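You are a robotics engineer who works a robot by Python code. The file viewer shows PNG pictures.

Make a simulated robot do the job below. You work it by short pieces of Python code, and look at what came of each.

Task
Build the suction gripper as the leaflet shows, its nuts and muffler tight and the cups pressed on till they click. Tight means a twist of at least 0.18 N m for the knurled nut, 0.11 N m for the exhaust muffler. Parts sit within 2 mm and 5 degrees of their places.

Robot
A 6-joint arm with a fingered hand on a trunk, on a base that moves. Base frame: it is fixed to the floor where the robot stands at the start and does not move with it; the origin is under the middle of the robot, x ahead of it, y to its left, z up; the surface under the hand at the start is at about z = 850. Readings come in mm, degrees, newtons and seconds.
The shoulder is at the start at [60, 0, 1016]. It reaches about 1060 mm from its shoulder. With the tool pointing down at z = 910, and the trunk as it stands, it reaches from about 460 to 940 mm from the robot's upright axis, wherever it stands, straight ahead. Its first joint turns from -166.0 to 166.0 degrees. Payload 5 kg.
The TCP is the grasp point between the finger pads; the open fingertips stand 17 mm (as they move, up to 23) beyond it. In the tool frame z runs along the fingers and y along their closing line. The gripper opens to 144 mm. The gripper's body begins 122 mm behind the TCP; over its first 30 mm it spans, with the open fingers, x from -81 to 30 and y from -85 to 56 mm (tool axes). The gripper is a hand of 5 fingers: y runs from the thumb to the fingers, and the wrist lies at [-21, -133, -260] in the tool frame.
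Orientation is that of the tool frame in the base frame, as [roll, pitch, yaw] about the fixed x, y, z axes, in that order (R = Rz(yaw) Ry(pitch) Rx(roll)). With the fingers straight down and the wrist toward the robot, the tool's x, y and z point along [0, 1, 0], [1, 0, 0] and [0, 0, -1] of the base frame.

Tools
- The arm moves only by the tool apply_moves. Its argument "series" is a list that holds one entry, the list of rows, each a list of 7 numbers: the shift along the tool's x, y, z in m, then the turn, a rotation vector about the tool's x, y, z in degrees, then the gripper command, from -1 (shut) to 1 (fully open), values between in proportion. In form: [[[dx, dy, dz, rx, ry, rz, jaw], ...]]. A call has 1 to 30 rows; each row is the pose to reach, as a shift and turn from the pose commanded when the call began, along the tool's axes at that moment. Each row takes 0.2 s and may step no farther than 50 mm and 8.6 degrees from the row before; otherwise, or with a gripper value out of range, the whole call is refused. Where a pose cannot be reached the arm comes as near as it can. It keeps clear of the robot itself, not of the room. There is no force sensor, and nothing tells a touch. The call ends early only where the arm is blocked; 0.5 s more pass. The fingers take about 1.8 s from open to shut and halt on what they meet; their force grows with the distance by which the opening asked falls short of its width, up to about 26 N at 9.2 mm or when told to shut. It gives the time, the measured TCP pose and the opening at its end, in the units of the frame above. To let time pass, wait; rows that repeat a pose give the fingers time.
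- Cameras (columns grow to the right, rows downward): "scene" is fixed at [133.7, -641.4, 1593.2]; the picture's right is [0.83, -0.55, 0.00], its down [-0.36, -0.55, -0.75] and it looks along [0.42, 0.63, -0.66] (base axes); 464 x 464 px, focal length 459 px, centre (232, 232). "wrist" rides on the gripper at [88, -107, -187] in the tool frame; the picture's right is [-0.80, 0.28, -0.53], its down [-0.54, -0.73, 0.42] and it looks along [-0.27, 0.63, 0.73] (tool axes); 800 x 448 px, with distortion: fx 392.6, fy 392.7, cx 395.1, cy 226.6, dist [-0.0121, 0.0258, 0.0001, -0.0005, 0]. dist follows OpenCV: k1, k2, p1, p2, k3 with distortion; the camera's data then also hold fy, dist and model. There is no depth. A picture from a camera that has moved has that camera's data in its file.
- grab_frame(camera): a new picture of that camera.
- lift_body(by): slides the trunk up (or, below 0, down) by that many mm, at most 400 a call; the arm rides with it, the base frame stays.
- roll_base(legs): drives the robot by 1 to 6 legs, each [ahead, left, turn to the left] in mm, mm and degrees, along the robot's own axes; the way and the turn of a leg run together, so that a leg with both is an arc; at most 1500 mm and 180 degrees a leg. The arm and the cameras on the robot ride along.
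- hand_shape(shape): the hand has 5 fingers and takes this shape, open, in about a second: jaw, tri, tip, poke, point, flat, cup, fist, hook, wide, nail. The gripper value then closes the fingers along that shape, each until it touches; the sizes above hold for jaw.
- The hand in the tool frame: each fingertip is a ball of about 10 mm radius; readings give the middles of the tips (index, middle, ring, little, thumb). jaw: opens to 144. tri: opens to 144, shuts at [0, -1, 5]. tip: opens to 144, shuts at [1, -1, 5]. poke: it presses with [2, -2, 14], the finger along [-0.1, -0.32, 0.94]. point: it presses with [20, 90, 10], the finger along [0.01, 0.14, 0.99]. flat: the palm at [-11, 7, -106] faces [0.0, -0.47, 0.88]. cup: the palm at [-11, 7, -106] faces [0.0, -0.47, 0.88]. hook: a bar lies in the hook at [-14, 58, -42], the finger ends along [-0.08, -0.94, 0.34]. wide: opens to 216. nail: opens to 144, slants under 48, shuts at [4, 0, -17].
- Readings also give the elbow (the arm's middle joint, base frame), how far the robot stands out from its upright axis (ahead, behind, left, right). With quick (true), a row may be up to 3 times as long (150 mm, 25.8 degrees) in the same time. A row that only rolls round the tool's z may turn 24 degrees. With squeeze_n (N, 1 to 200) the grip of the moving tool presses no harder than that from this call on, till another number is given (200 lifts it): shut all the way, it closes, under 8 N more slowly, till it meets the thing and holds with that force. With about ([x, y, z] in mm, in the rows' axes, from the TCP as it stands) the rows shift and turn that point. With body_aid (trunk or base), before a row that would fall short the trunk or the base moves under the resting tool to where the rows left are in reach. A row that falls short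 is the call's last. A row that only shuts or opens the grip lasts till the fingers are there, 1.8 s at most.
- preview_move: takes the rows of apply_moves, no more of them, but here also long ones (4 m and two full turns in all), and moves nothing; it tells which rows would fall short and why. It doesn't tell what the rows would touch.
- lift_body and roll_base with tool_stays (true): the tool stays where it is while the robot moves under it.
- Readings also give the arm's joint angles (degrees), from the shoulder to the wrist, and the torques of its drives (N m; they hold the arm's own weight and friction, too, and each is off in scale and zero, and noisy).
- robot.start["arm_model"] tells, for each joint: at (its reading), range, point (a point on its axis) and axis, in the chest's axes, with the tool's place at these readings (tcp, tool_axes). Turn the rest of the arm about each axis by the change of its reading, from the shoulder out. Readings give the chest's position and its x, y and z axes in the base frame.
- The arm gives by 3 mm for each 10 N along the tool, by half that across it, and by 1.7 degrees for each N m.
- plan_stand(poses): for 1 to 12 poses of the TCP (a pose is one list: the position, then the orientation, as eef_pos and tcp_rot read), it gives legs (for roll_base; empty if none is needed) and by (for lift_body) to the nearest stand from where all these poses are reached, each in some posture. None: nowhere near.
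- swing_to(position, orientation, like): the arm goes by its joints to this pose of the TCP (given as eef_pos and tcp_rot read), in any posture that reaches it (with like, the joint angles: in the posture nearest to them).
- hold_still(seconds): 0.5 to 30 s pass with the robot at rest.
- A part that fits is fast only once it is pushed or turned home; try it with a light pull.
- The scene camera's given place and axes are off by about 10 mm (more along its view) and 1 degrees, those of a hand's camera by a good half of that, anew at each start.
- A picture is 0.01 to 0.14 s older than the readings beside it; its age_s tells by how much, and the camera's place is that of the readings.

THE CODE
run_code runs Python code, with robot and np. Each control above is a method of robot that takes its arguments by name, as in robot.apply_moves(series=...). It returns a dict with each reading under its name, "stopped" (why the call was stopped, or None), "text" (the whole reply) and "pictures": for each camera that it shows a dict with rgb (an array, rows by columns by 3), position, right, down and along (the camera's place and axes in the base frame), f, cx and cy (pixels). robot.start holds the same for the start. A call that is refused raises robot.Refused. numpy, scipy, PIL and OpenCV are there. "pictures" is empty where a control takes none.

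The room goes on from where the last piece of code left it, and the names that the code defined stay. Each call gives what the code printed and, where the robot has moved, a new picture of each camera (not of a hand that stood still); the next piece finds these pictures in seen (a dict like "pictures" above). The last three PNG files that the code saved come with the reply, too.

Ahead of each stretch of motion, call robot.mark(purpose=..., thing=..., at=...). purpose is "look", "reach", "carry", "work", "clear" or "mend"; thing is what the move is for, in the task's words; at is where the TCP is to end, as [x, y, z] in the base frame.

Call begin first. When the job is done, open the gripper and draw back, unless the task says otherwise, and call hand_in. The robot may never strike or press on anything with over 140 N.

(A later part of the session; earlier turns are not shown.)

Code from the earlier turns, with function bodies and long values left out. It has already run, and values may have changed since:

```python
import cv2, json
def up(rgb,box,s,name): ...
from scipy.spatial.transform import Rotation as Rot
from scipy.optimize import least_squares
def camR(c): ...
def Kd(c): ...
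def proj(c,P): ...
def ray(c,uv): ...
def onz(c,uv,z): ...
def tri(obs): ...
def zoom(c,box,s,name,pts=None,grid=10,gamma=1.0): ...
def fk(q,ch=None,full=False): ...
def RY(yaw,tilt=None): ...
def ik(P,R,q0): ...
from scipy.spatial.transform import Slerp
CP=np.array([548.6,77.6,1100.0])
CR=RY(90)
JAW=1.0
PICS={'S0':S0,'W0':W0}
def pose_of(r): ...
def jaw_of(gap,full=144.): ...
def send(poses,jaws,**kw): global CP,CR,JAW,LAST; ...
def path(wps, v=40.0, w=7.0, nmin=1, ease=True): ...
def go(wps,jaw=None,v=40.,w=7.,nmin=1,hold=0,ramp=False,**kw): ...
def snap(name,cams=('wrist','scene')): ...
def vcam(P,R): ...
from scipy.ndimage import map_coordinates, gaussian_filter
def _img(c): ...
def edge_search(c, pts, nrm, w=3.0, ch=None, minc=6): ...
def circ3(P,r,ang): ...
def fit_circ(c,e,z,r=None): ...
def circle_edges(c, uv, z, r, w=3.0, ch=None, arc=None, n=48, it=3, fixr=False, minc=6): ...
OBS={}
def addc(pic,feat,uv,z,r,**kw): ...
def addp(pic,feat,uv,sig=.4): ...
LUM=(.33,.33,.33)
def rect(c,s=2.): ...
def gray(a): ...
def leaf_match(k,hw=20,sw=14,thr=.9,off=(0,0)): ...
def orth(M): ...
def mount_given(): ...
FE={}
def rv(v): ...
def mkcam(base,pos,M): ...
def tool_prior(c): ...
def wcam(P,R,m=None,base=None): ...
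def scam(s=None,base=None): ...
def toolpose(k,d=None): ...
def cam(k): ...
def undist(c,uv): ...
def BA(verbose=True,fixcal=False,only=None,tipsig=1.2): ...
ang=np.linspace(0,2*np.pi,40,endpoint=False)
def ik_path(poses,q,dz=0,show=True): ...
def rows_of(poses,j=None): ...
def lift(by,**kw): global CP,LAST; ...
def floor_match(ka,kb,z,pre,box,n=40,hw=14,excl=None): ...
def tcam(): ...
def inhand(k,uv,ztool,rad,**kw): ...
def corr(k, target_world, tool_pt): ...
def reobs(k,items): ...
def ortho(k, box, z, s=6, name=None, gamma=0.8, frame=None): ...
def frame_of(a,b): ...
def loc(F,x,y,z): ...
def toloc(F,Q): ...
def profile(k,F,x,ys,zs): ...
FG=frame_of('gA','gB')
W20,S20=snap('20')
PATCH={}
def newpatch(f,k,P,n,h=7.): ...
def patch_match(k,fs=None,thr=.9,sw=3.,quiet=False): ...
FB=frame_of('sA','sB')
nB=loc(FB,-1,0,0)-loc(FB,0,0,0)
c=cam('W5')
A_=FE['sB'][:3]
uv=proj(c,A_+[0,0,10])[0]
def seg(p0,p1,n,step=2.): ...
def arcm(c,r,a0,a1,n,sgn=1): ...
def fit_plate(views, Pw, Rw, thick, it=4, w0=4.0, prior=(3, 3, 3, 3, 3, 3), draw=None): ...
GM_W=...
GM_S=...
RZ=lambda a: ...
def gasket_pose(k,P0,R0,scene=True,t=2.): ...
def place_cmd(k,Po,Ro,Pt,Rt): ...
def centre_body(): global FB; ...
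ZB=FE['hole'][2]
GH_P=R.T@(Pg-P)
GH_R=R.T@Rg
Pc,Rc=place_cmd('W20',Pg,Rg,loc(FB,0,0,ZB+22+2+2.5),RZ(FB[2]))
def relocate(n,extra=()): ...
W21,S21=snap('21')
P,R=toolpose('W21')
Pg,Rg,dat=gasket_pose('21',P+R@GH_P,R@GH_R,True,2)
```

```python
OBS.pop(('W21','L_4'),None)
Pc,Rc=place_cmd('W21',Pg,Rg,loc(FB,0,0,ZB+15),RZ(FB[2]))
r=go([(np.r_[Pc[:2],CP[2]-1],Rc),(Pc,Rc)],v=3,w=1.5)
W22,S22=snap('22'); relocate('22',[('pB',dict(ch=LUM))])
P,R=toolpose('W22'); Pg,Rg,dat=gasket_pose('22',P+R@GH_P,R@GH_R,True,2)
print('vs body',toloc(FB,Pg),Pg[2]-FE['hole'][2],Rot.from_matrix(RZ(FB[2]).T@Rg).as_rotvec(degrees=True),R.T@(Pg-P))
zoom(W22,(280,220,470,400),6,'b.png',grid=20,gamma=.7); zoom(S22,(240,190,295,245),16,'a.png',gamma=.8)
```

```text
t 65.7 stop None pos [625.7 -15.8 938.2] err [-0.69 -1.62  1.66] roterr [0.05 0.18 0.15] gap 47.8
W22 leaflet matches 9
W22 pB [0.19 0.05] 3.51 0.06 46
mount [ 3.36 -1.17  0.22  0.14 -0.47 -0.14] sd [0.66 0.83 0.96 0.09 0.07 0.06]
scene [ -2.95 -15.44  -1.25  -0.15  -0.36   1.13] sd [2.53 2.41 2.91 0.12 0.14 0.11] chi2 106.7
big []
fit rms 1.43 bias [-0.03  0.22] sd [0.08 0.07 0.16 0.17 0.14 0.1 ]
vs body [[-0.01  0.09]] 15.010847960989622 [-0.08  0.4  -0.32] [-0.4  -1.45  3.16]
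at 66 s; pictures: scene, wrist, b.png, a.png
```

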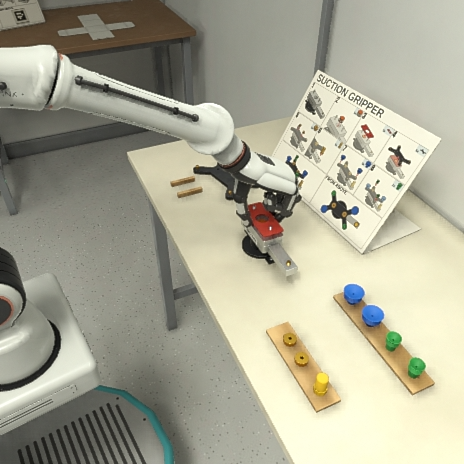

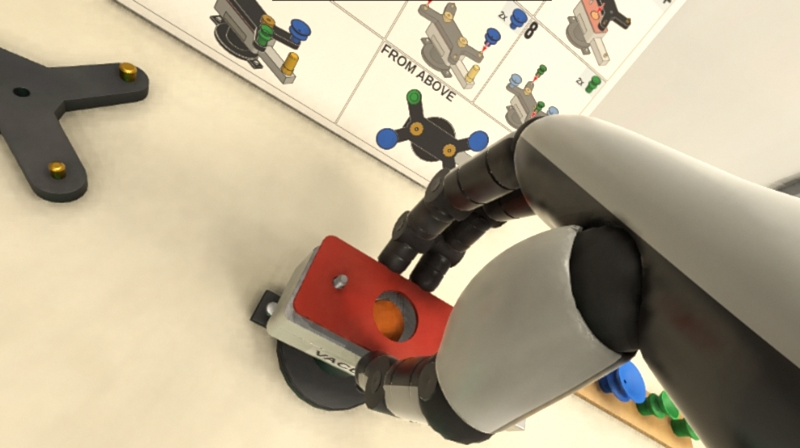

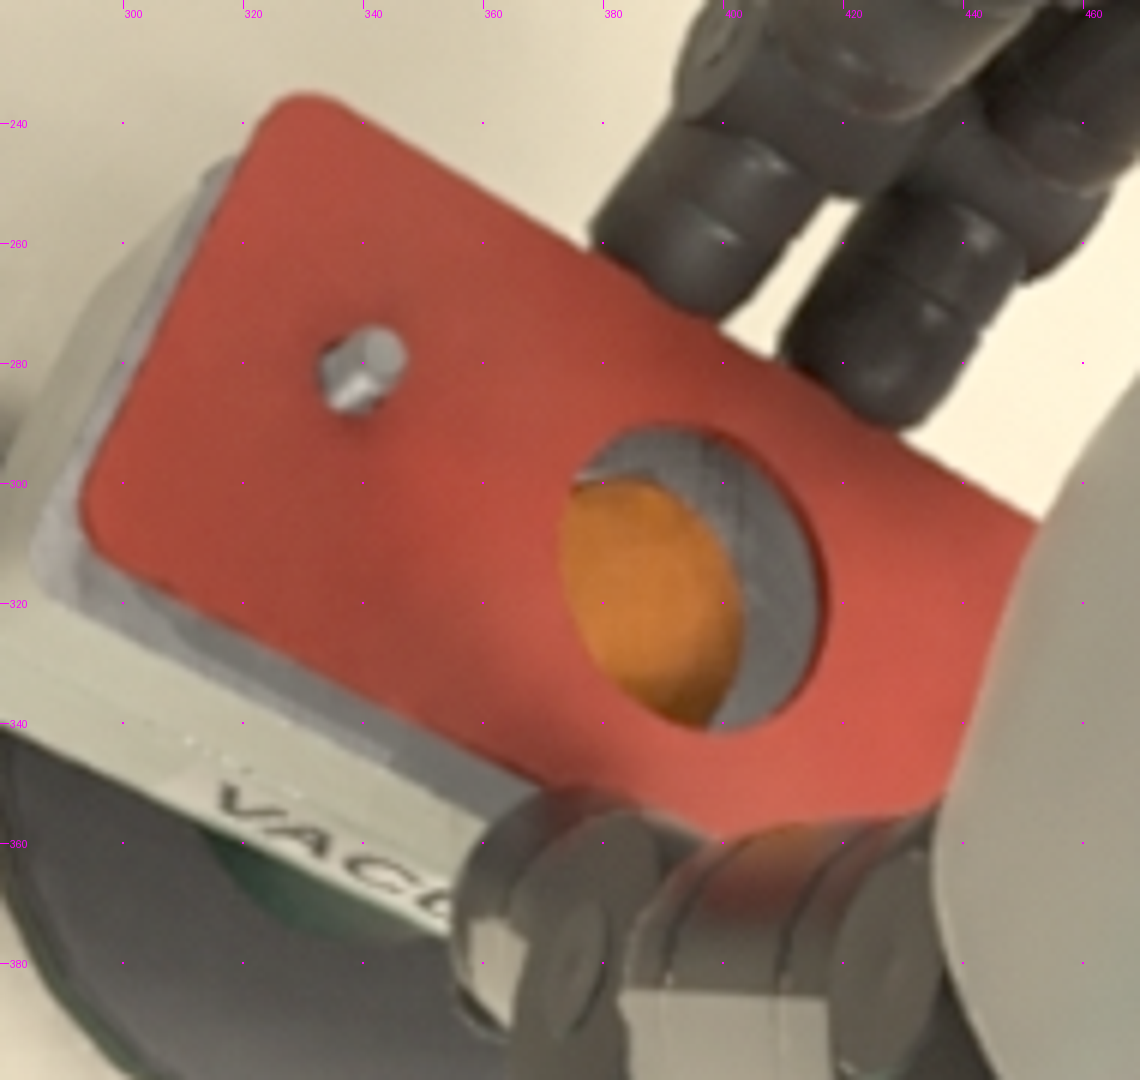

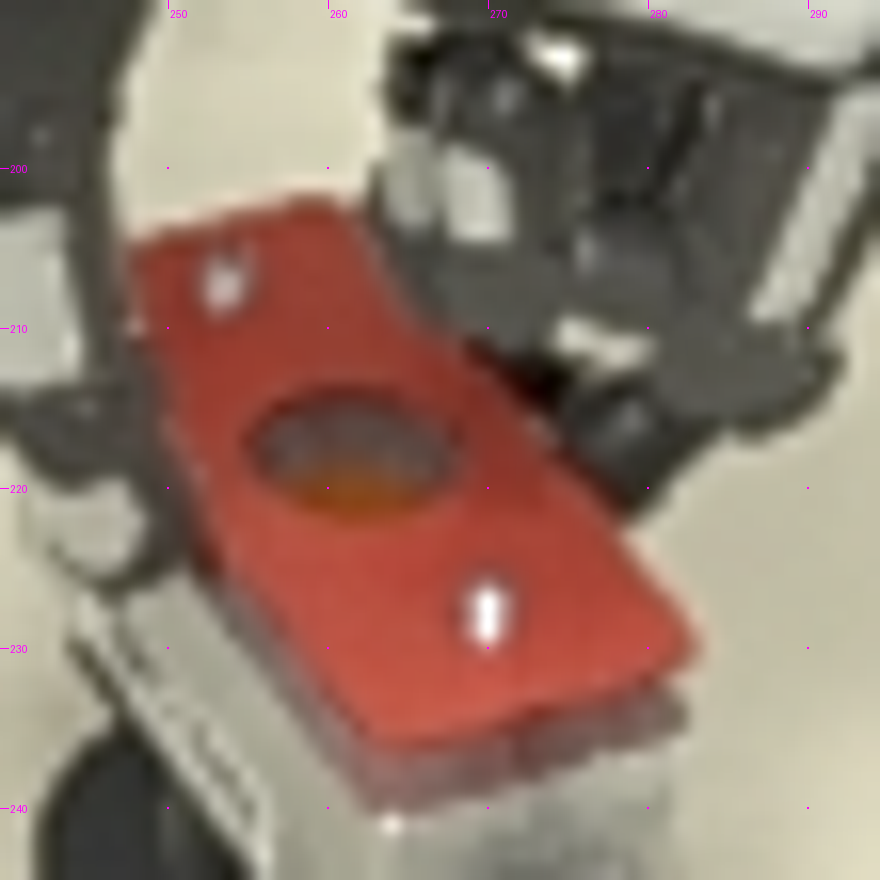

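```python
r=go([(CP+[0,0,-12.6],CR)],v=4)
robot.mark(purpose='clear',thing='gasket',at=[float(CP[0]),float(CP[1]),975.])
r=send([(CP,CR)],[jaw_of(66)]); print(r['fingertips'])
W23,S23=snap('23'); relocate('23',[('pB',dict(ch=LUM))])
Pg,Rg,dat=gasket_pose('23',loc(FB,0,0,ZB+2),RZ(FB[2]),True,2)
print('vs body',toloc(FB,Pg),Pg[2]-FE['hole'][2],Rot.from_matrix(RZ(FB[2]).T@Rg).as_rotvec(degrees=True))
zoom(W23,(280,220,470,400),6,'b.png',grid=20,gamma=.7); zoom(S23,(240,190,295,245),16,'a.png',gamma=.8)
```

```text
t 67.0 stop None pos [624.4 -16.  925.8] err [-1.99 -1.82  1.86] roterr [0.13 0.06 0.05] gap 47.8
t 68.6 stop None pos [624.  -16.  925.4] err [-2.39 -1.82  1.46] roterr [0.15 0.16 0.05] gap 65.4
[[13.3, 43.3, 6.2], [-12.7, 42.9, 5.4], [-35.9, -10.8, -79.3], [-52.1, -10.9, -88.1], [0.0, -44.5, 3.8]]
W23 leaflet matches 8
W23 pB [-0.72 -0.58] 3.53 0.05 48
mount [ 3.5  -1.25  0.08  0.14 -0.47 -0.12] sd [0.66 0.83 0.95 0.09 0.06 0.06]
scene [ -3.26 -15.33  -1.02  -0.16  -0.36   1.12] sd [2.52 2.4  2.89 0.12 0.14 0.11] chi2 111.7
big []
fit rms 1.9 bias [-0.06 -0.03] sd [0.09 0.1  0.19 0.23 0.21 0.14]
vs body [[-0.64  0.17]] 4.426501764552995 [0.45 1.01 0.19]
at 69 s; pictures: scene, wrist, b.png, a.png
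```

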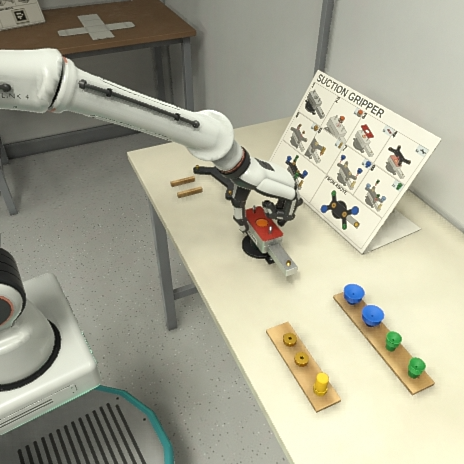

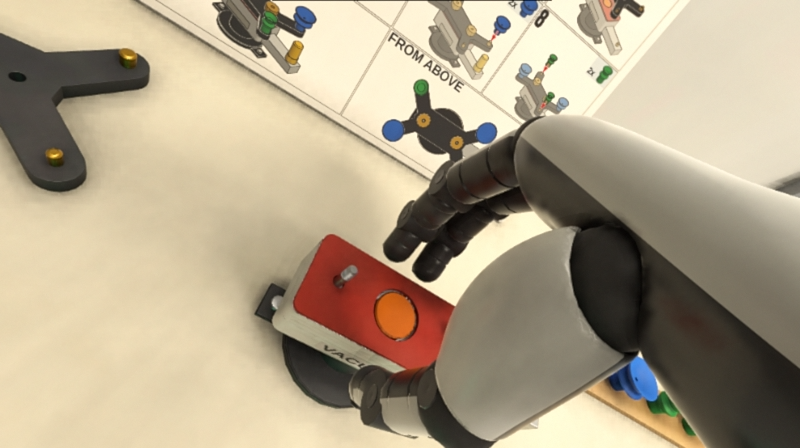

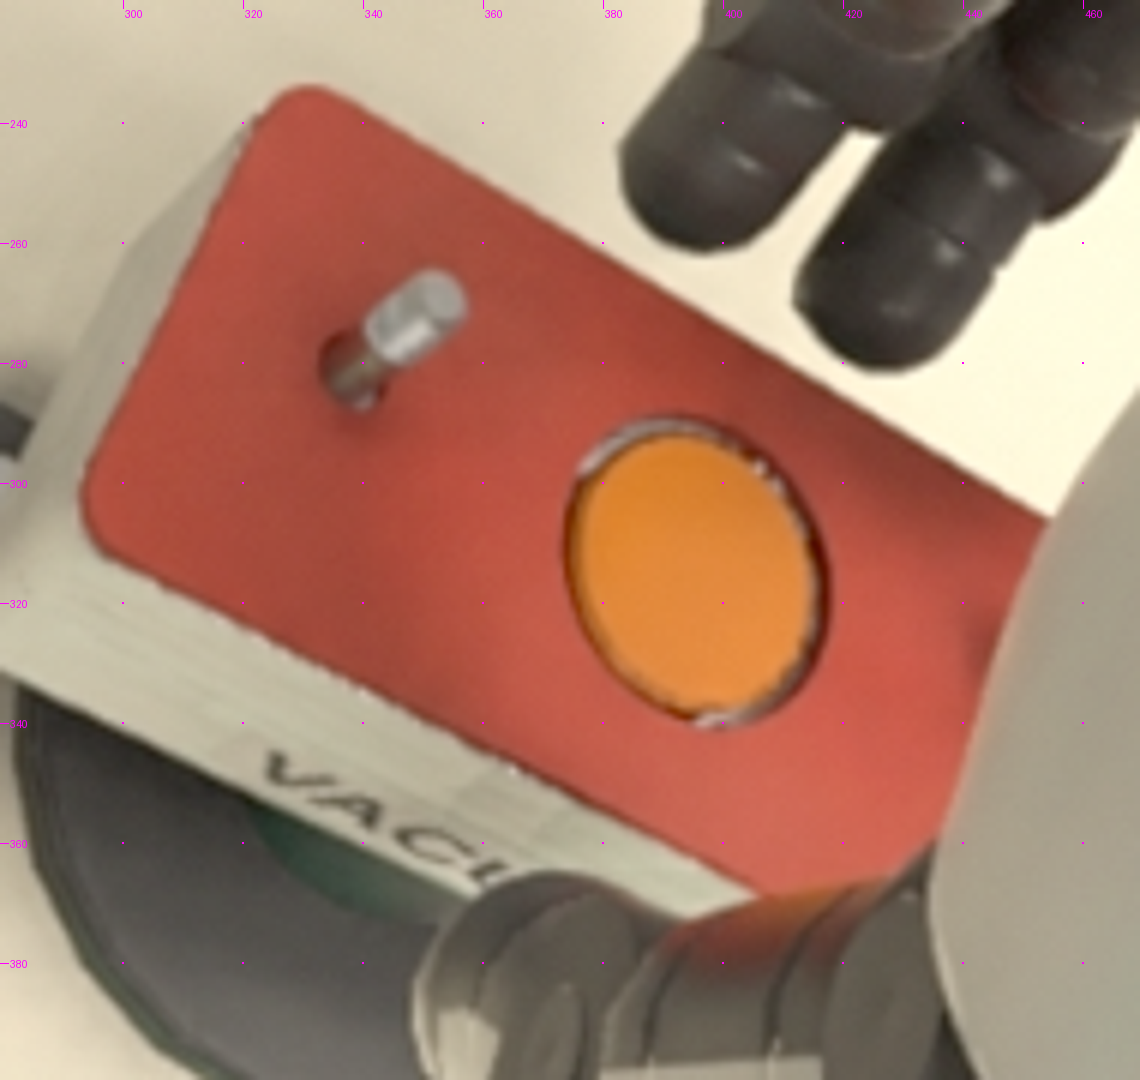

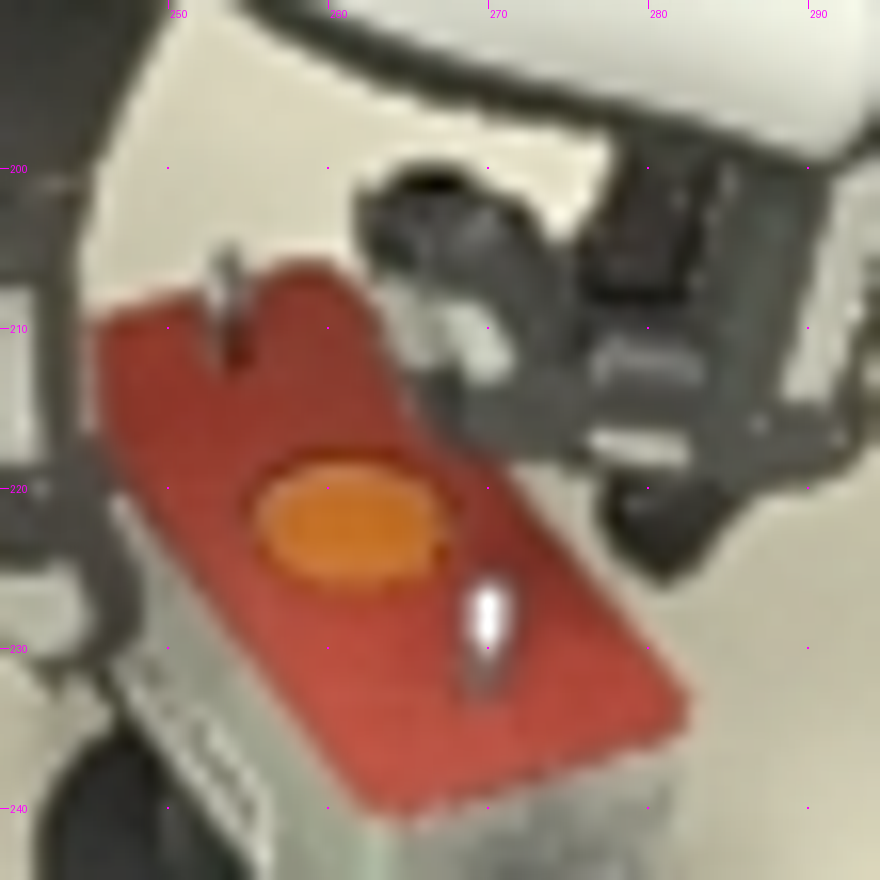

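```python
GM_W2=GM_W; 
Pg,Rg,dat=fit_plate([(cam('W23'),seg((26,-42),(26,50),(1,0))+seg((-18,58),(18,58),(0,1))+seg((-26,-10),(-26,50),(-1,0)),(-.6,.8,.3),.2),(cam('S23'),seg((26,-30),(26,-52),(1,0),3)+seg((-18,-58),(18,-58),(0,-1),3)+seg((-26,-5),(-26,-50),(-1,0),3)+seg((-18,58),(-8,58),(0,1),3),(-.6,.8,.3),.4)],loc(FB,0,0,ZB+2),RZ(FB[2]),2)
print('gasket vs body',toloc(FB,Pg),Pg[2]-FE['hole'][2],Rot.from_matrix(RZ(FB[2]).T@Rg).as_rotvec(degrees=True))
FP=frame_of('pA','pB'); RP=RY(90+FP[2])
robot.mark(purpose='reach',thing='spider plate',at=[FP[0],FP[1],868.])
r=go([(CP+[0,0,50],CR),([645,80,985],RY(86)),([FP[0],FP[1]-15,940],RP),([FP[0]+2,FP[1]+1.5,905],RP)],jaw=jaw_of(63),v=38)
W24,S24=snap('24'); print(r['fingertips'])
relocate('24',[('pA',dict(ch=LUM)),('pB',dict(ch=LUM))])
FP=frame_of('pA','pB'); P,R=toolpose('W24'); print(P,P-CP,R.T@(loc(FP,0,0,FE['pA'][2])-P),FE['pA'])
zoom(W24,(220,180,470,420),5,'a.png',grid=20,gamma=.6)
zs=np.arange(846,868,1.); print('z    ',zs.astype(int)); print(profile('W24',FP,-26,np.arange(10,36,2.),zs).mean(1).round().astype(int))
```

```text
fit rms 0.44 bias [ 0.07 -0.12] sd [0.17 0.14 0.35 0.19 0.61 0.13]
gasket vs body [[-0.19 -0.12]] 3.2047493299681946 [ 0.13  0.53 -0.18]
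t 71.6 stop None pos [703.9 267.  907. ] err [-1.53 -0.71  2.  ] roterr [-0.22  0.28 -0.06] gap 63.5
[[12.5, 41.6, 5.3], [-12.1, 41.9, 4.6], [-34.9, -10.1, -78.2], [-50.5, -10.5, -87.9], [0.0, -43.1, 4.3]]
W24 leaflet matches 4
W24 pA [-0.38 -0.3 ] 3.48 0.08 43
W24 pB [-0.33 -0.22] 3.43 0.08 48
mount [ 3.43 -1.08  0.25  0.15 -0.48 -0.12] sd [0.61 0.77 0.9  0.09 0.06 0.06]
scene [ -2.89 -15.26  -1.07  -0.16  -0.35   1.12] sd [2.43 2.35 2.82 0.11 0.13 0.11] chi2 115.6
big []
[703.87 266.64 907.13] [-1.56 -1.06  2.13] [-0.41 -0.18 45.16] [700.21 306.   861.97   3.4 ]
z     [846 847 848 849 850 851 852 853 854 855 856 857 858 859 860 861 862 863 864 865 866 867]
[130 128 124 115  98  77  58  46  43  43  45  46  47  49  51  53  54  55  54  53  53  53]
at 72 s; pictures: scene, wrist, a.png
```

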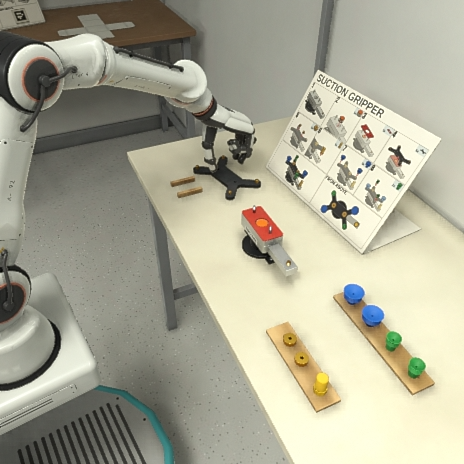

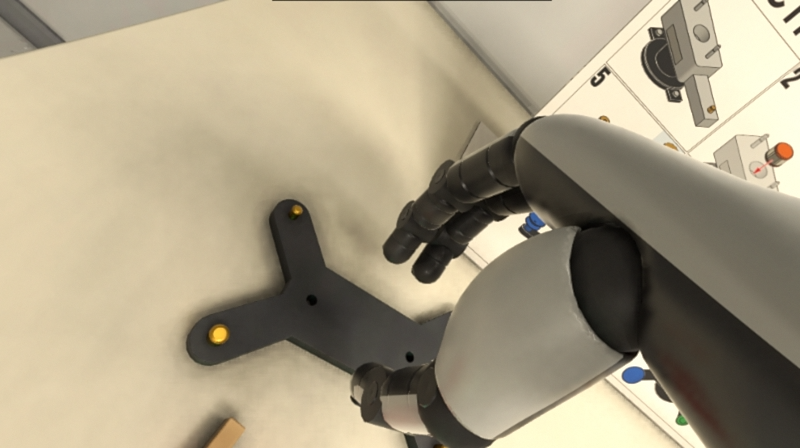

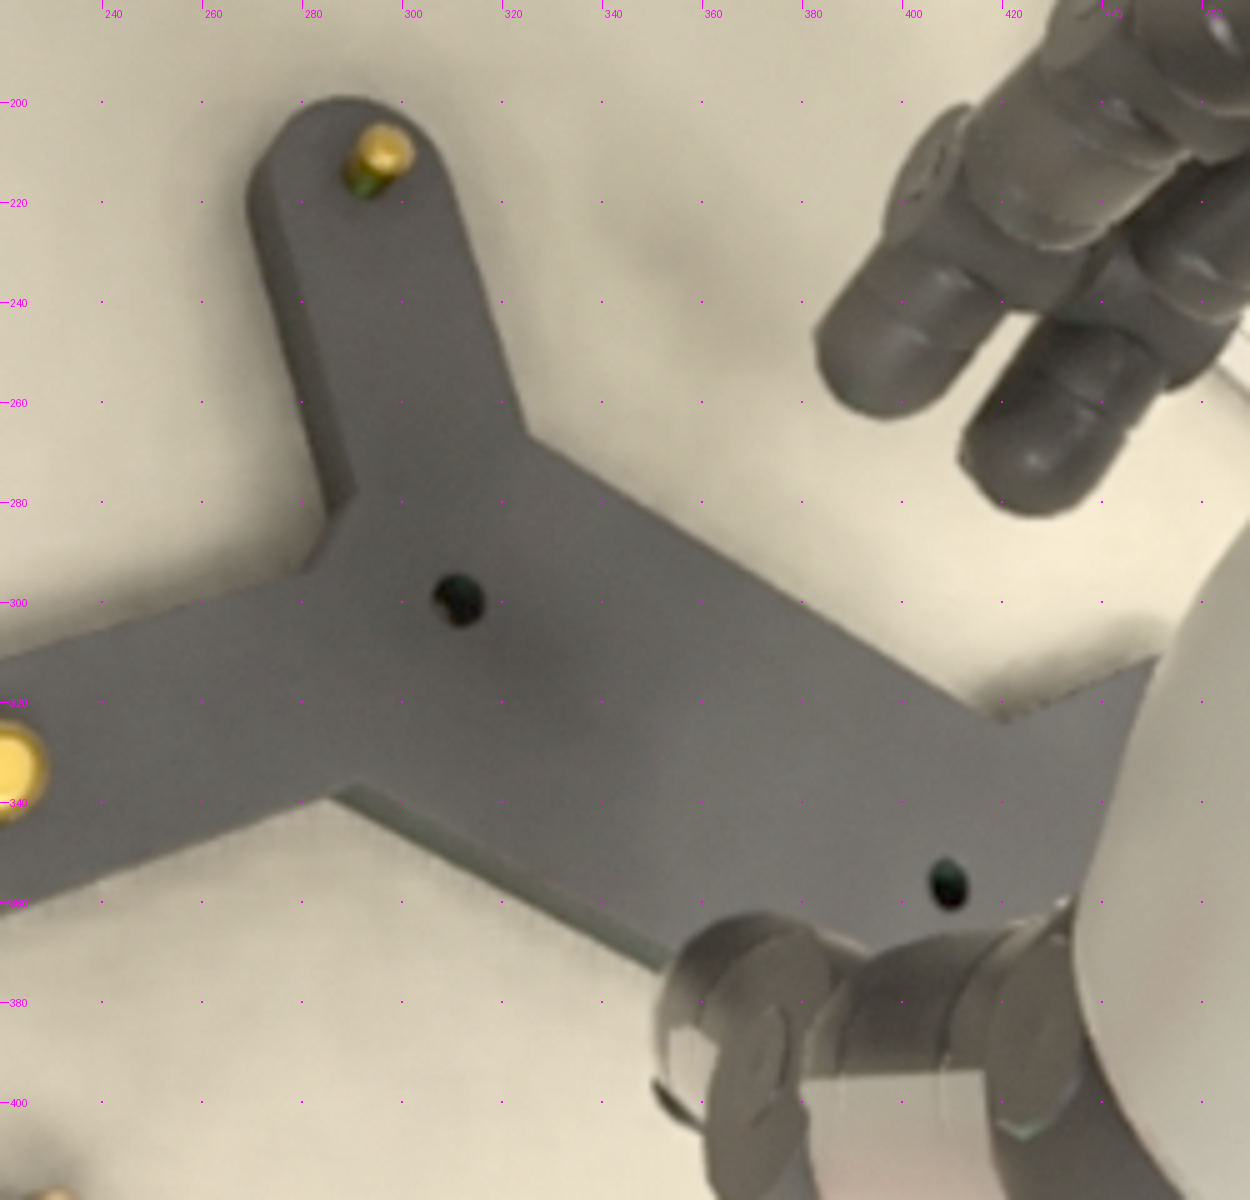

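```python
Pt=corr('W24',loc(FP,0,0,850.2),[0.2,0.3,16.0]); print(Pt)
r=go([(Pt+[0,0,10],RP),(Pt,RP)],v=10,jaw=jaw_of(58)); print(r['fingertips'],r['joint torques'])
W25,S25=snap('25')
relocate('25',[('pA',dict(ch=LUM))])
FP=frame_of('pA','pB'); P,R=toolpose('W25'); print(P,P-CP,R.T@(loc(FP,0,0,FE['pA'][2])-P),FE['pA'])
zoom(W25,(300,210,470,420),5,'a.png',grid=20,gamma=.6); zoom(S25,(195,145,265,205),14,'b.png',gamma=.6)
```

```text
[704.85 266.95 864.07]
t 72.9 stop None pos [704.4 266.2 867.2] err [-0.45 -0.75  3.13] roterr [-0.12  0.19  0.04] gap 58.7
[[12.9, 38.9, 5.0], [-11.7, 38.8, 5.2], [-35.2, -10.0, -78.6], [-51.9, -11.9, -88.1], [-0.1, -40.0, 4.2]] [0.32, -28.1, 0.81, -13.14, -0.72, -1.12, 0.06]
W25 leaflet matches 5
W25 pA [-0.12 -0.57] 3.52 0.06 48
mount [ 3.4  -0.95  0.4   0.14 -0.49 -0.12] sd [0.58 0.72 0.88 0.08 0.06 0.06]
scene [ -2.73 -15.    -1.17  -0.17  -0.35   1.12] sd [2.37 2.32 2.78 0.11 0.13 0.11] chi2 120.3
big []
[704.39 266.11 866.8 ] [-0.46 -0.83  2.73] [-0.12 -0.83  4.89] [700.28 305.85 861.91   3.43]
at 73 s; pictures: scene, wrist, a.png, b.png
```

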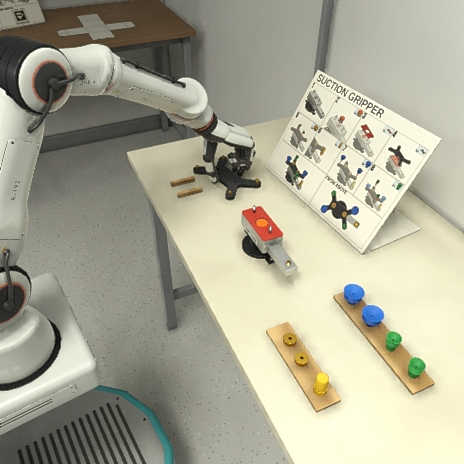

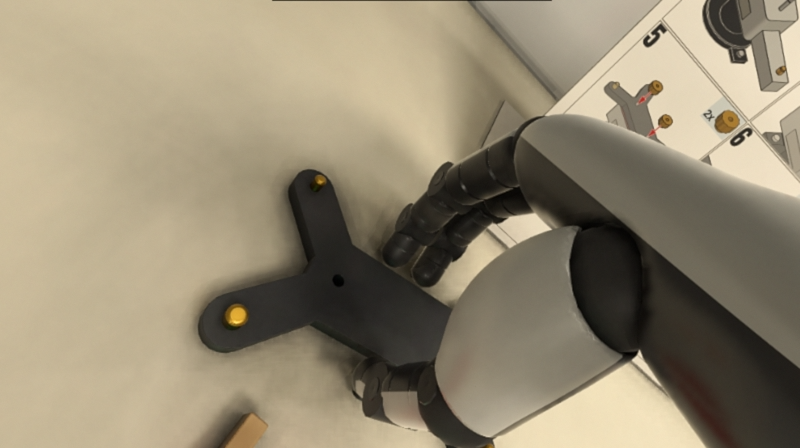

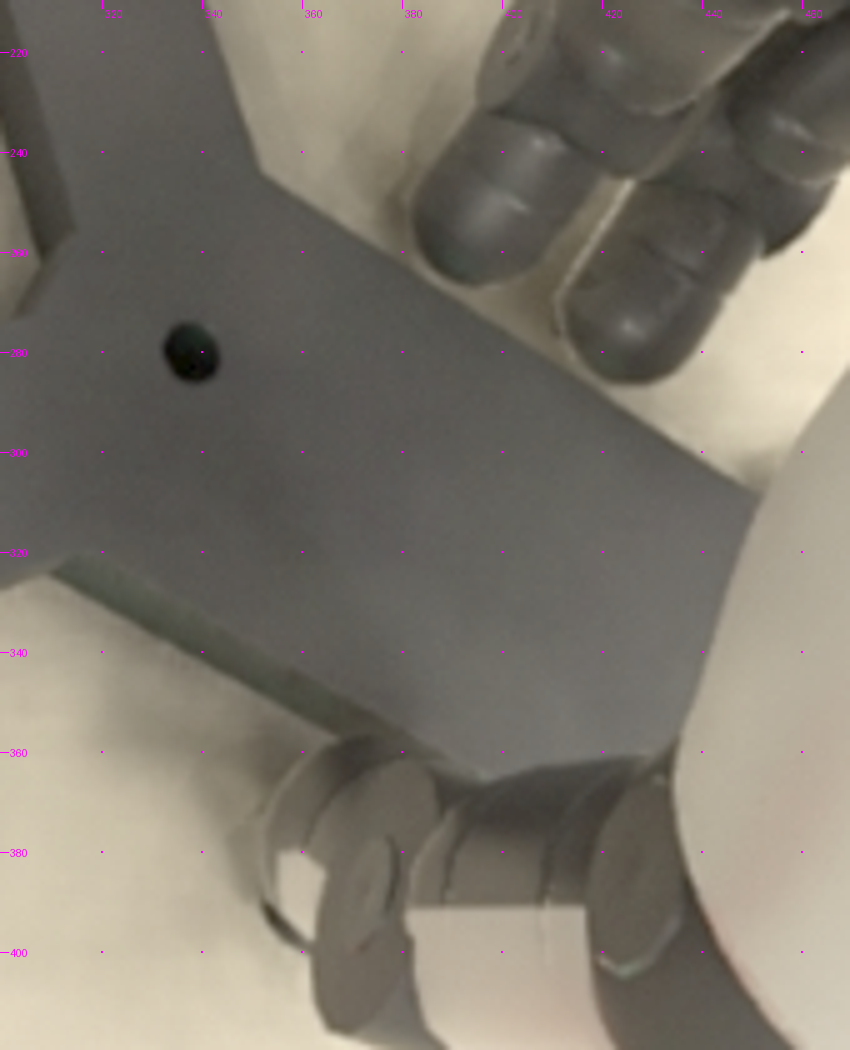

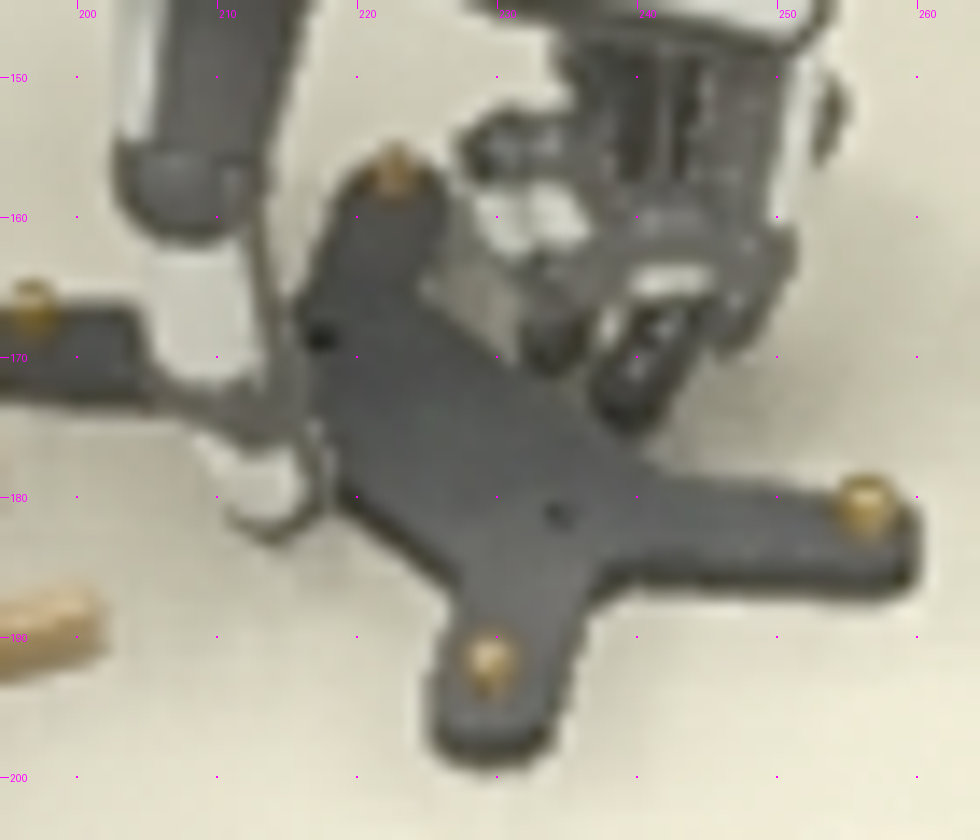

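```python
Pt=CP+[-0.3,0,-1.2]
r=send([(Pt,CR)]*7,[JAW]+[-1]*6,squeeze_n=10); print(r['fingertips'],r['joint torques'])
W26,=snap('26',('wrist',))
r=go([(CP+[0,0,9],CR)],v=3,nmin=3); print(r['fingertips'],r['joint torques'])
W27,S27=snap('27')
zoom(W26,(300,210,470,420),5,'a.png',grid=20,gamma=.6); zoom(W27,(300,210,470,420),5,'b.png',grid=20,gamma=.6)
```

```text
t 74.8 stop None pos [704.  266.6 867.4] err [-0.55 -0.35  4.53] roterr [-0.01  0.1   0.04] gap 45.9
[[12.3, 32.2, 5.8], [-12.6, 32.3, 5.4], [-35.6, -9.4, -88.0], [-50.8, -9.5, -96.6], [-0.4, -36.0, 3.8]] [-0.32, -26.45, -0.24, -13.24, -0.81, -1.0, -0.06]
t 76.9 stop None pos [703.7 265.7 872. ] err [-0.85 -1.25  0.13] roterr [-0.02  0.2  -0.06] gap 45.3
[[12.3, 33.3, 6.2], [-12.6, 32.3, 5.4], [-35.5, -7.3, -93.0], [-51.5, -8.6, -100.4], [-0.4, -36.0, 3.8]] [0.37, -30.78, 0.3, -16.51, -0.67, -1.83, 0.09]
at 77 s; pictures: scene, wrist, a.png, b.png
```

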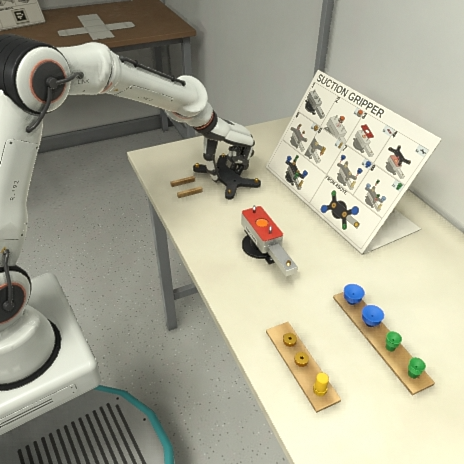

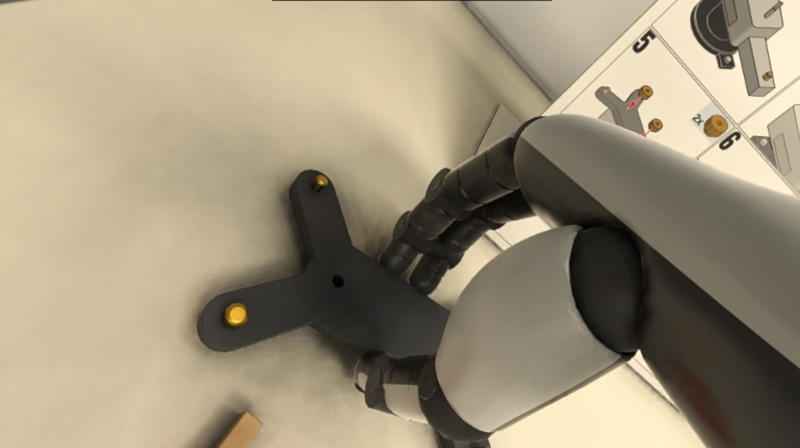

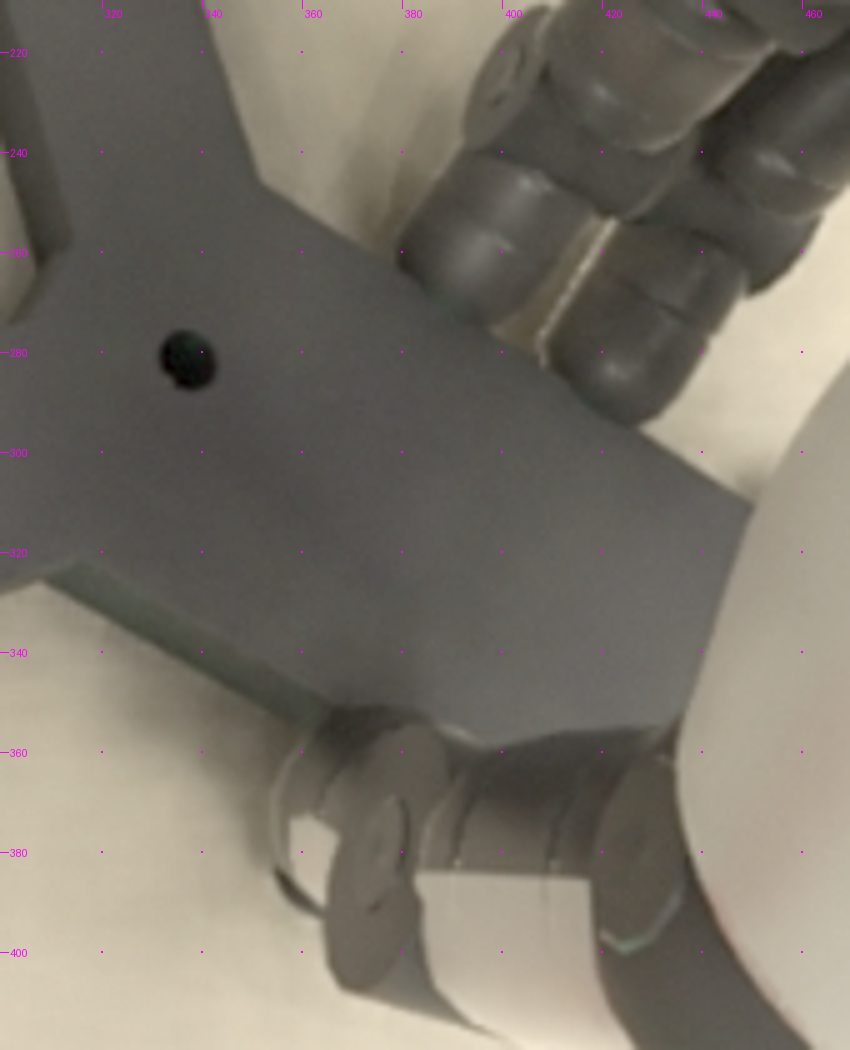

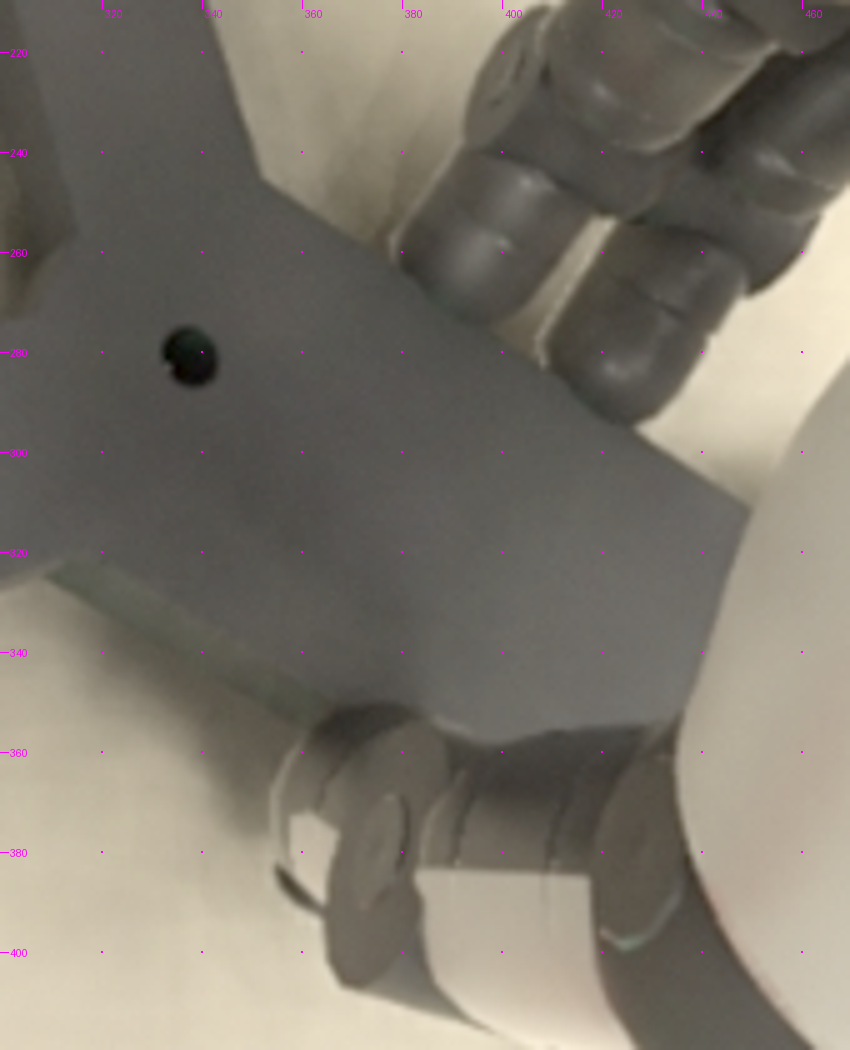

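```python
r=go([(CP+[0,0,14],CR)],v=4,nmin=3); print(r['fingertips'],r['joint torques'])
W28,S28=snap('28')
s2=np.sqrt(.5)
def arm_edges(sx,sy,outer=True,inner=True,end=True,step=2.5):
    o=[]; C=np.array([46.*sx,78.*sy]); d=np.array([sx,sy])*s2; n=np.array([sx,-sy])*s2; hw=12.
    if outer: o+=seg(C+n*hw-d*36,C+n*hw-d*2,n,step)
    if inner: o+=seg(C-n*hw-d*38,C-n*hw-d*2,-n,step)
    if end:
        a=np.degrees(np.arctan2(d[1],d[0])); o+=arcm(C,hw,a-80,a+80,9)
    return o
PM0=arm_edges(1,1)+arm_edges(-1,1)+seg((26,25),(26,38),(1,0))+seg((26,-27),(26,-38),(1,0))+seg((-26,18),(-26,38),(-1,0))
ZP=FE['pA'][2]; PT_=11.5
def refine_model(c,model,P,R,thick,ch):
    m=np.array([np.r_[p,0] for p,_ in model]); n=np.array([np.r_[q,0] for _,q in model])
    face=((c['position']-(P+m@R.T))*(n@R.T)).sum(1)>0; m[face,2]=-thick; t=np.c_[-n[:,1],n[:,0],0*n[:,0]]
    u=proj(c,P+m@R.T); tt=proj(c,P+(m+.2*t)@R.T)-u; nn=np.c_[tt[:,1],-tt[:,0]]; nn/=np.linalg.norm(nn,axis=1)[:,None]
    dn=(nn*(proj(c,P+(m+.2*n)@R.T)-u)).sum(1)/.2; nn*=np.sign(dn)[:,None]
    e=edge_search(c,u,nn,3.,ch); off=((e-u)*nn).sum(1)/np.abs(dn)
    print('offsets',off.round(1))
    return [(p+q*o,q) for (p,q),o in zip(model,off) if np.isfinite(o)]
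PM_W=refine_model(cam('W25'),PM0,loc(FP,0,0,ZP),RZ(FP[2]),PT_,LUM)
def plate_pose(k,P0,R0,scene=None,model=None):
    c=cam('W'+k); v=[(c,model or PM_W,LUM,.2)]
    if scene: v.append((cam('S'+k),scene,LUM,.5))
    P,R,d=fit_plate(v,P0,R0,PT_)
    e,Pc,rr,sd=circle_edges(c,proj(c,P+R@[0,40,0])[0],(P+R@[0,40,0])[2],3.5,ch=LUM,w=2.5); print('  hole A vs fit',(Pc-(P+R@[0,40,0]))[:2])
    return P,R,d
for k in('25','26','27','28'):
    P,R=toolpose('W'+k); P0,R0=toolpose('W25')
    Pp,Rp,d=plate_pose(k,P+R@R0.T@(loc(FP,0,0,ZP)-P0),R@R0.T@RZ(FP[2]))
    print(k,'tool',R.T@(Pp-P),Rot.from_matrix(RZ(FP[2]).T@R0@R.T@Rp).as_rotvec(degrees=True),'z',Pp[2])
zoom(W28,(190,160,470,420),4,'b.png',grid=20,gamma=.6,pts=d[0][3])
```

```text
t 78.2 stop None pos [703.8 265.2 888.1] err [-0.75 -1.75  2.23] roterr [-0.02  0.2  -0.06] gap 45.3
[[12.3, 33.3, 6.2], [-12.6, 32.3, 5.4], [-35.5, -7.3, -93.0], [-51.5, -8.6, -100.4], [-0.4, -36.0, 3.8]] [0.23, -30.27, -0.17, -15.93, -0.63, -1.86, 0.14]
offsets [-0.2 -0.3 -0.2 -0.   0.1  0.2  0.3  0.3  0.4  0.5  0.5  0.6  0.7  nan  nan  nan  1.7  1.7  1.6  1.6  1.5  1.4  1.3  1.4  1.2  1.   1.1  0.6  0.8  0.9  0.8
  0.9  0.9  0.9  0.9  0.8 -0.1 -0.1 -0.   0.3  0.2  0.4  0.4  0.6  0.6  0.7  0.8  0.8  1.   nan  nan  nan  nan  nan  nan  nan  nan  1.3  1.3  1.2  1.1  1.
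  1.   0.8  0.8  0.9  0.8  0.9  1.   1.   0.9  0.9 -0.2 -0.1 -0.1 -0.1 -0.1 -0.2 -0.1 -0.1 -0.1 -0.1  0.3 -0.  -0.1 -0.1 -0.1  0.1 -0.  -0.1 -0.1 -0.1 -0.1]
fit rms 0.19 bias [0.02] sd [0.11 0.03 0.23 0.1  0.14 0.04]
  hole A vs fit [-0.02  0.04]
25 tool [-0.12 -0.82  4.91] [ 0.    0.01 -0.  ] z 861.8878142319212
fit rms 0.64 bias [0.05] sd [0.12 0.04 0.26 0.11 0.17 0.04]
  hole A vs fit [0.04 0.05]
26 tool [-0.27 -1.94  5.34] [-0.19  0.15 -0.53] z 861.5666761464836
fit rms 0.54 bias [0.11] sd [0.12 0.04 0.28 0.12 0.17 0.04]
  hole A vs fit [ 0.15 -0.07]
27 tool [-0.25 -1.52  6.17] [ 0.82 -0.   -0.67] z 866.1341495500316
fit rms 1.13 bias [-0.02] sd [0.12 0.04 0.27 0.11 0.17 0.04]
  hole A vs fit [ 0.08 -0.07]
28 tool [-0.2  -1.54  6.03] [ 0.83 -0.1  -0.65] z 881.4622073629025
at 78 s; pictures: scene, wrist, b.png
```

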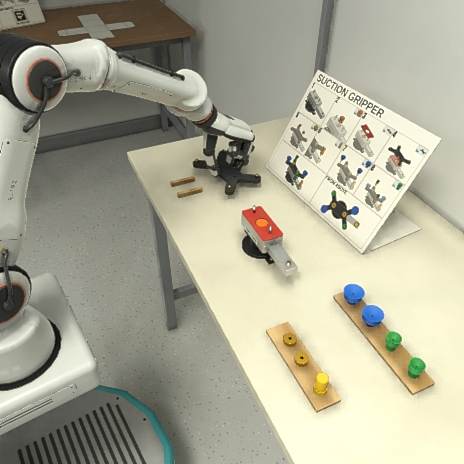

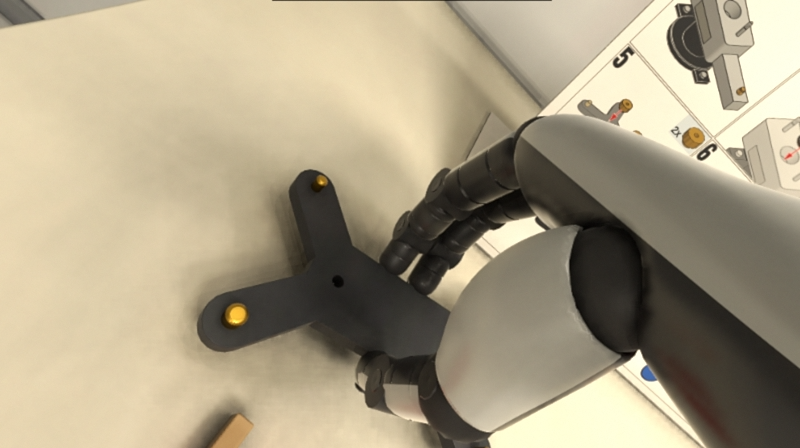

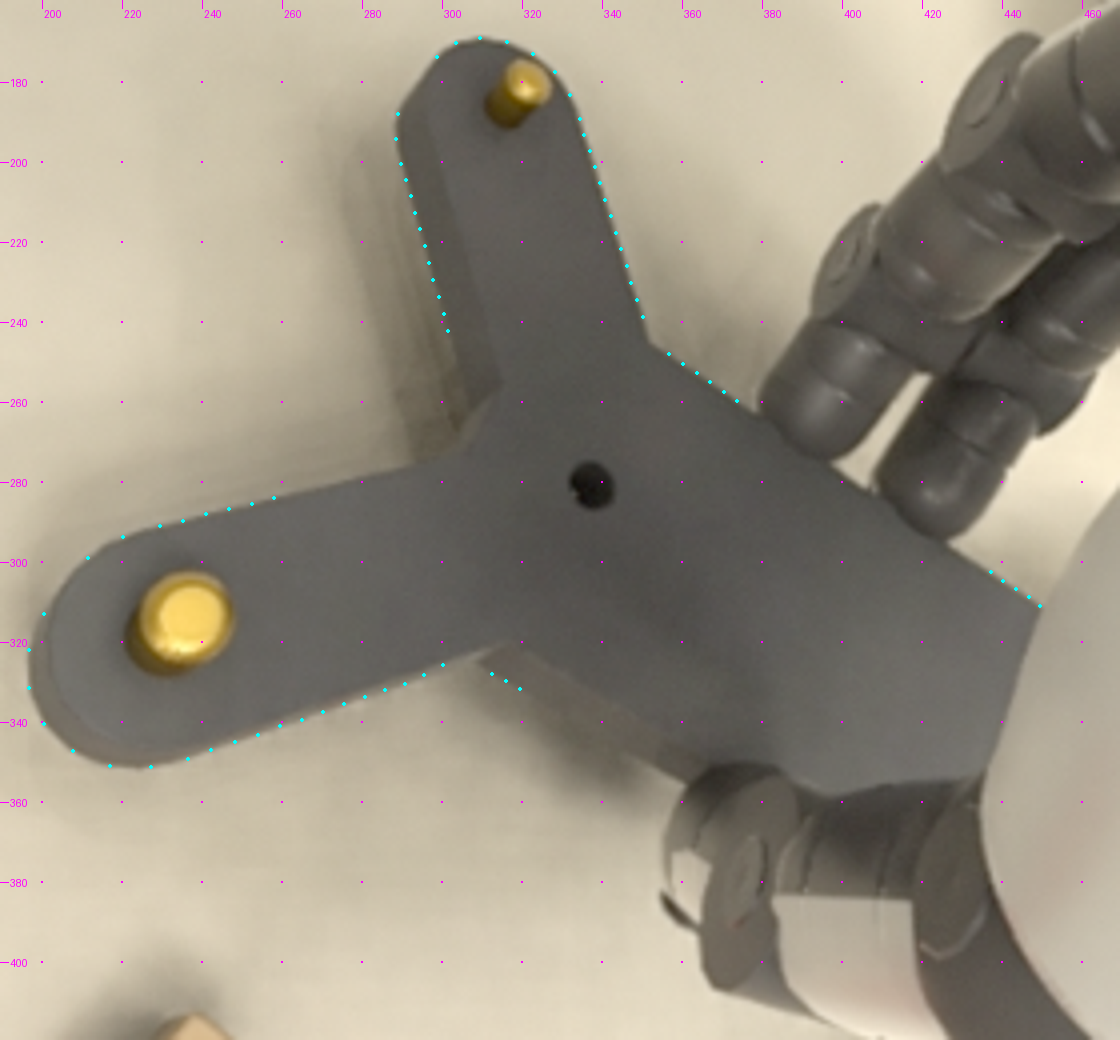

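```python
P,R=toolpose('W28'); PH_P=R.T@(Pp-P); PH_R=R.T@Rp
robot.mark(purpose='carry',thing='spider plate',at=[FB[0],FB[1],940.])
Pc,Rc=place_cmd('W28',Pp,Rp,loc(FB,0,0,ZB+22+11.5+14),RZ(FB[2])); print(Pc)
Rm=Slerp([0,1],Rot.from_matrix([CR,Rc]))(.45).as_matrix()
r=go([([695,245,940],CR),([665,160,978],Rm),(Pc+[3,15,5],Rc),(Pc,Rc)],v=20,w=3); print(r['fingertips'],r['joint torques'])
W29,S29=snap('29'); relocate('29')
P,R=toolpose('W29'); Pp,Rp,d=plate_pose('29',P+R@PH_P,R@PH_R)
print('tool',R.T@(Pp-P),'vs body',toloc(FB,Pp),Pp[2]-FE['hole'][2],Rot.from_matrix(RZ(FB[2]).T@Rp).as_rotvec(degrees=True))
zoom(W29,(190,160,470,430),4,'b.png',grid=20,gamma=.6,pts=d[0][3])
cs=cam('S29'); zoom(S29,(220,170,315,260),11,'a.png',gamma=.6,pts=np.vstack([proj(cs,Pp+np.array([[0,40,0],[0,-40,0],[46,78,8.5],[-46,78,8.5],[46,-78,8.5],[-46,-78,8.5]])@Rp.T)]))
```

```text
[625.74 -13.65 971.67]
t 83.5 stop None pos [624.1 -15.1 972.5] err [-1.64 -1.45  0.83] roterr [-0.05  0.2   0.14] gap 44.6
[[11.9, 31.6, 6.3], [-12.6, 31.6, 4.6], [-35.5, -6.0, -93.3], [-51.5, -8.6, -100.4], [0.3, -36.1, 5.0]] [-0.44, -21.36, -0.02, -16.31, -0.07, -2.29, 0.13]
W29 leaflet matches 10
mount [ 3.36 -0.91  0.42  0.14 -0.48 -0.11] sd [0.58 0.72 0.87 0.08 0.06 0.06]
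scene [ -2.67 -14.95  -1.44  -0.16  -0.35   1.12] sd [2.35 2.31 2.77 0.11 0.13 0.11] chi2 122.8
big []
fit rms 1.82 bias [-0.09] sd [0.11 0.06 0.28 0.14 0.18 0.05]
  hole A vs fit [ 0.11 -0.07]
tool [-0.5  -2.03  6.26] vs body [[-1.93 -0.69]] 46.66790086485787 [-1.11 -0.95  0.63]
at 84 s; pictures: scene, wrist, b.png, a.png
```

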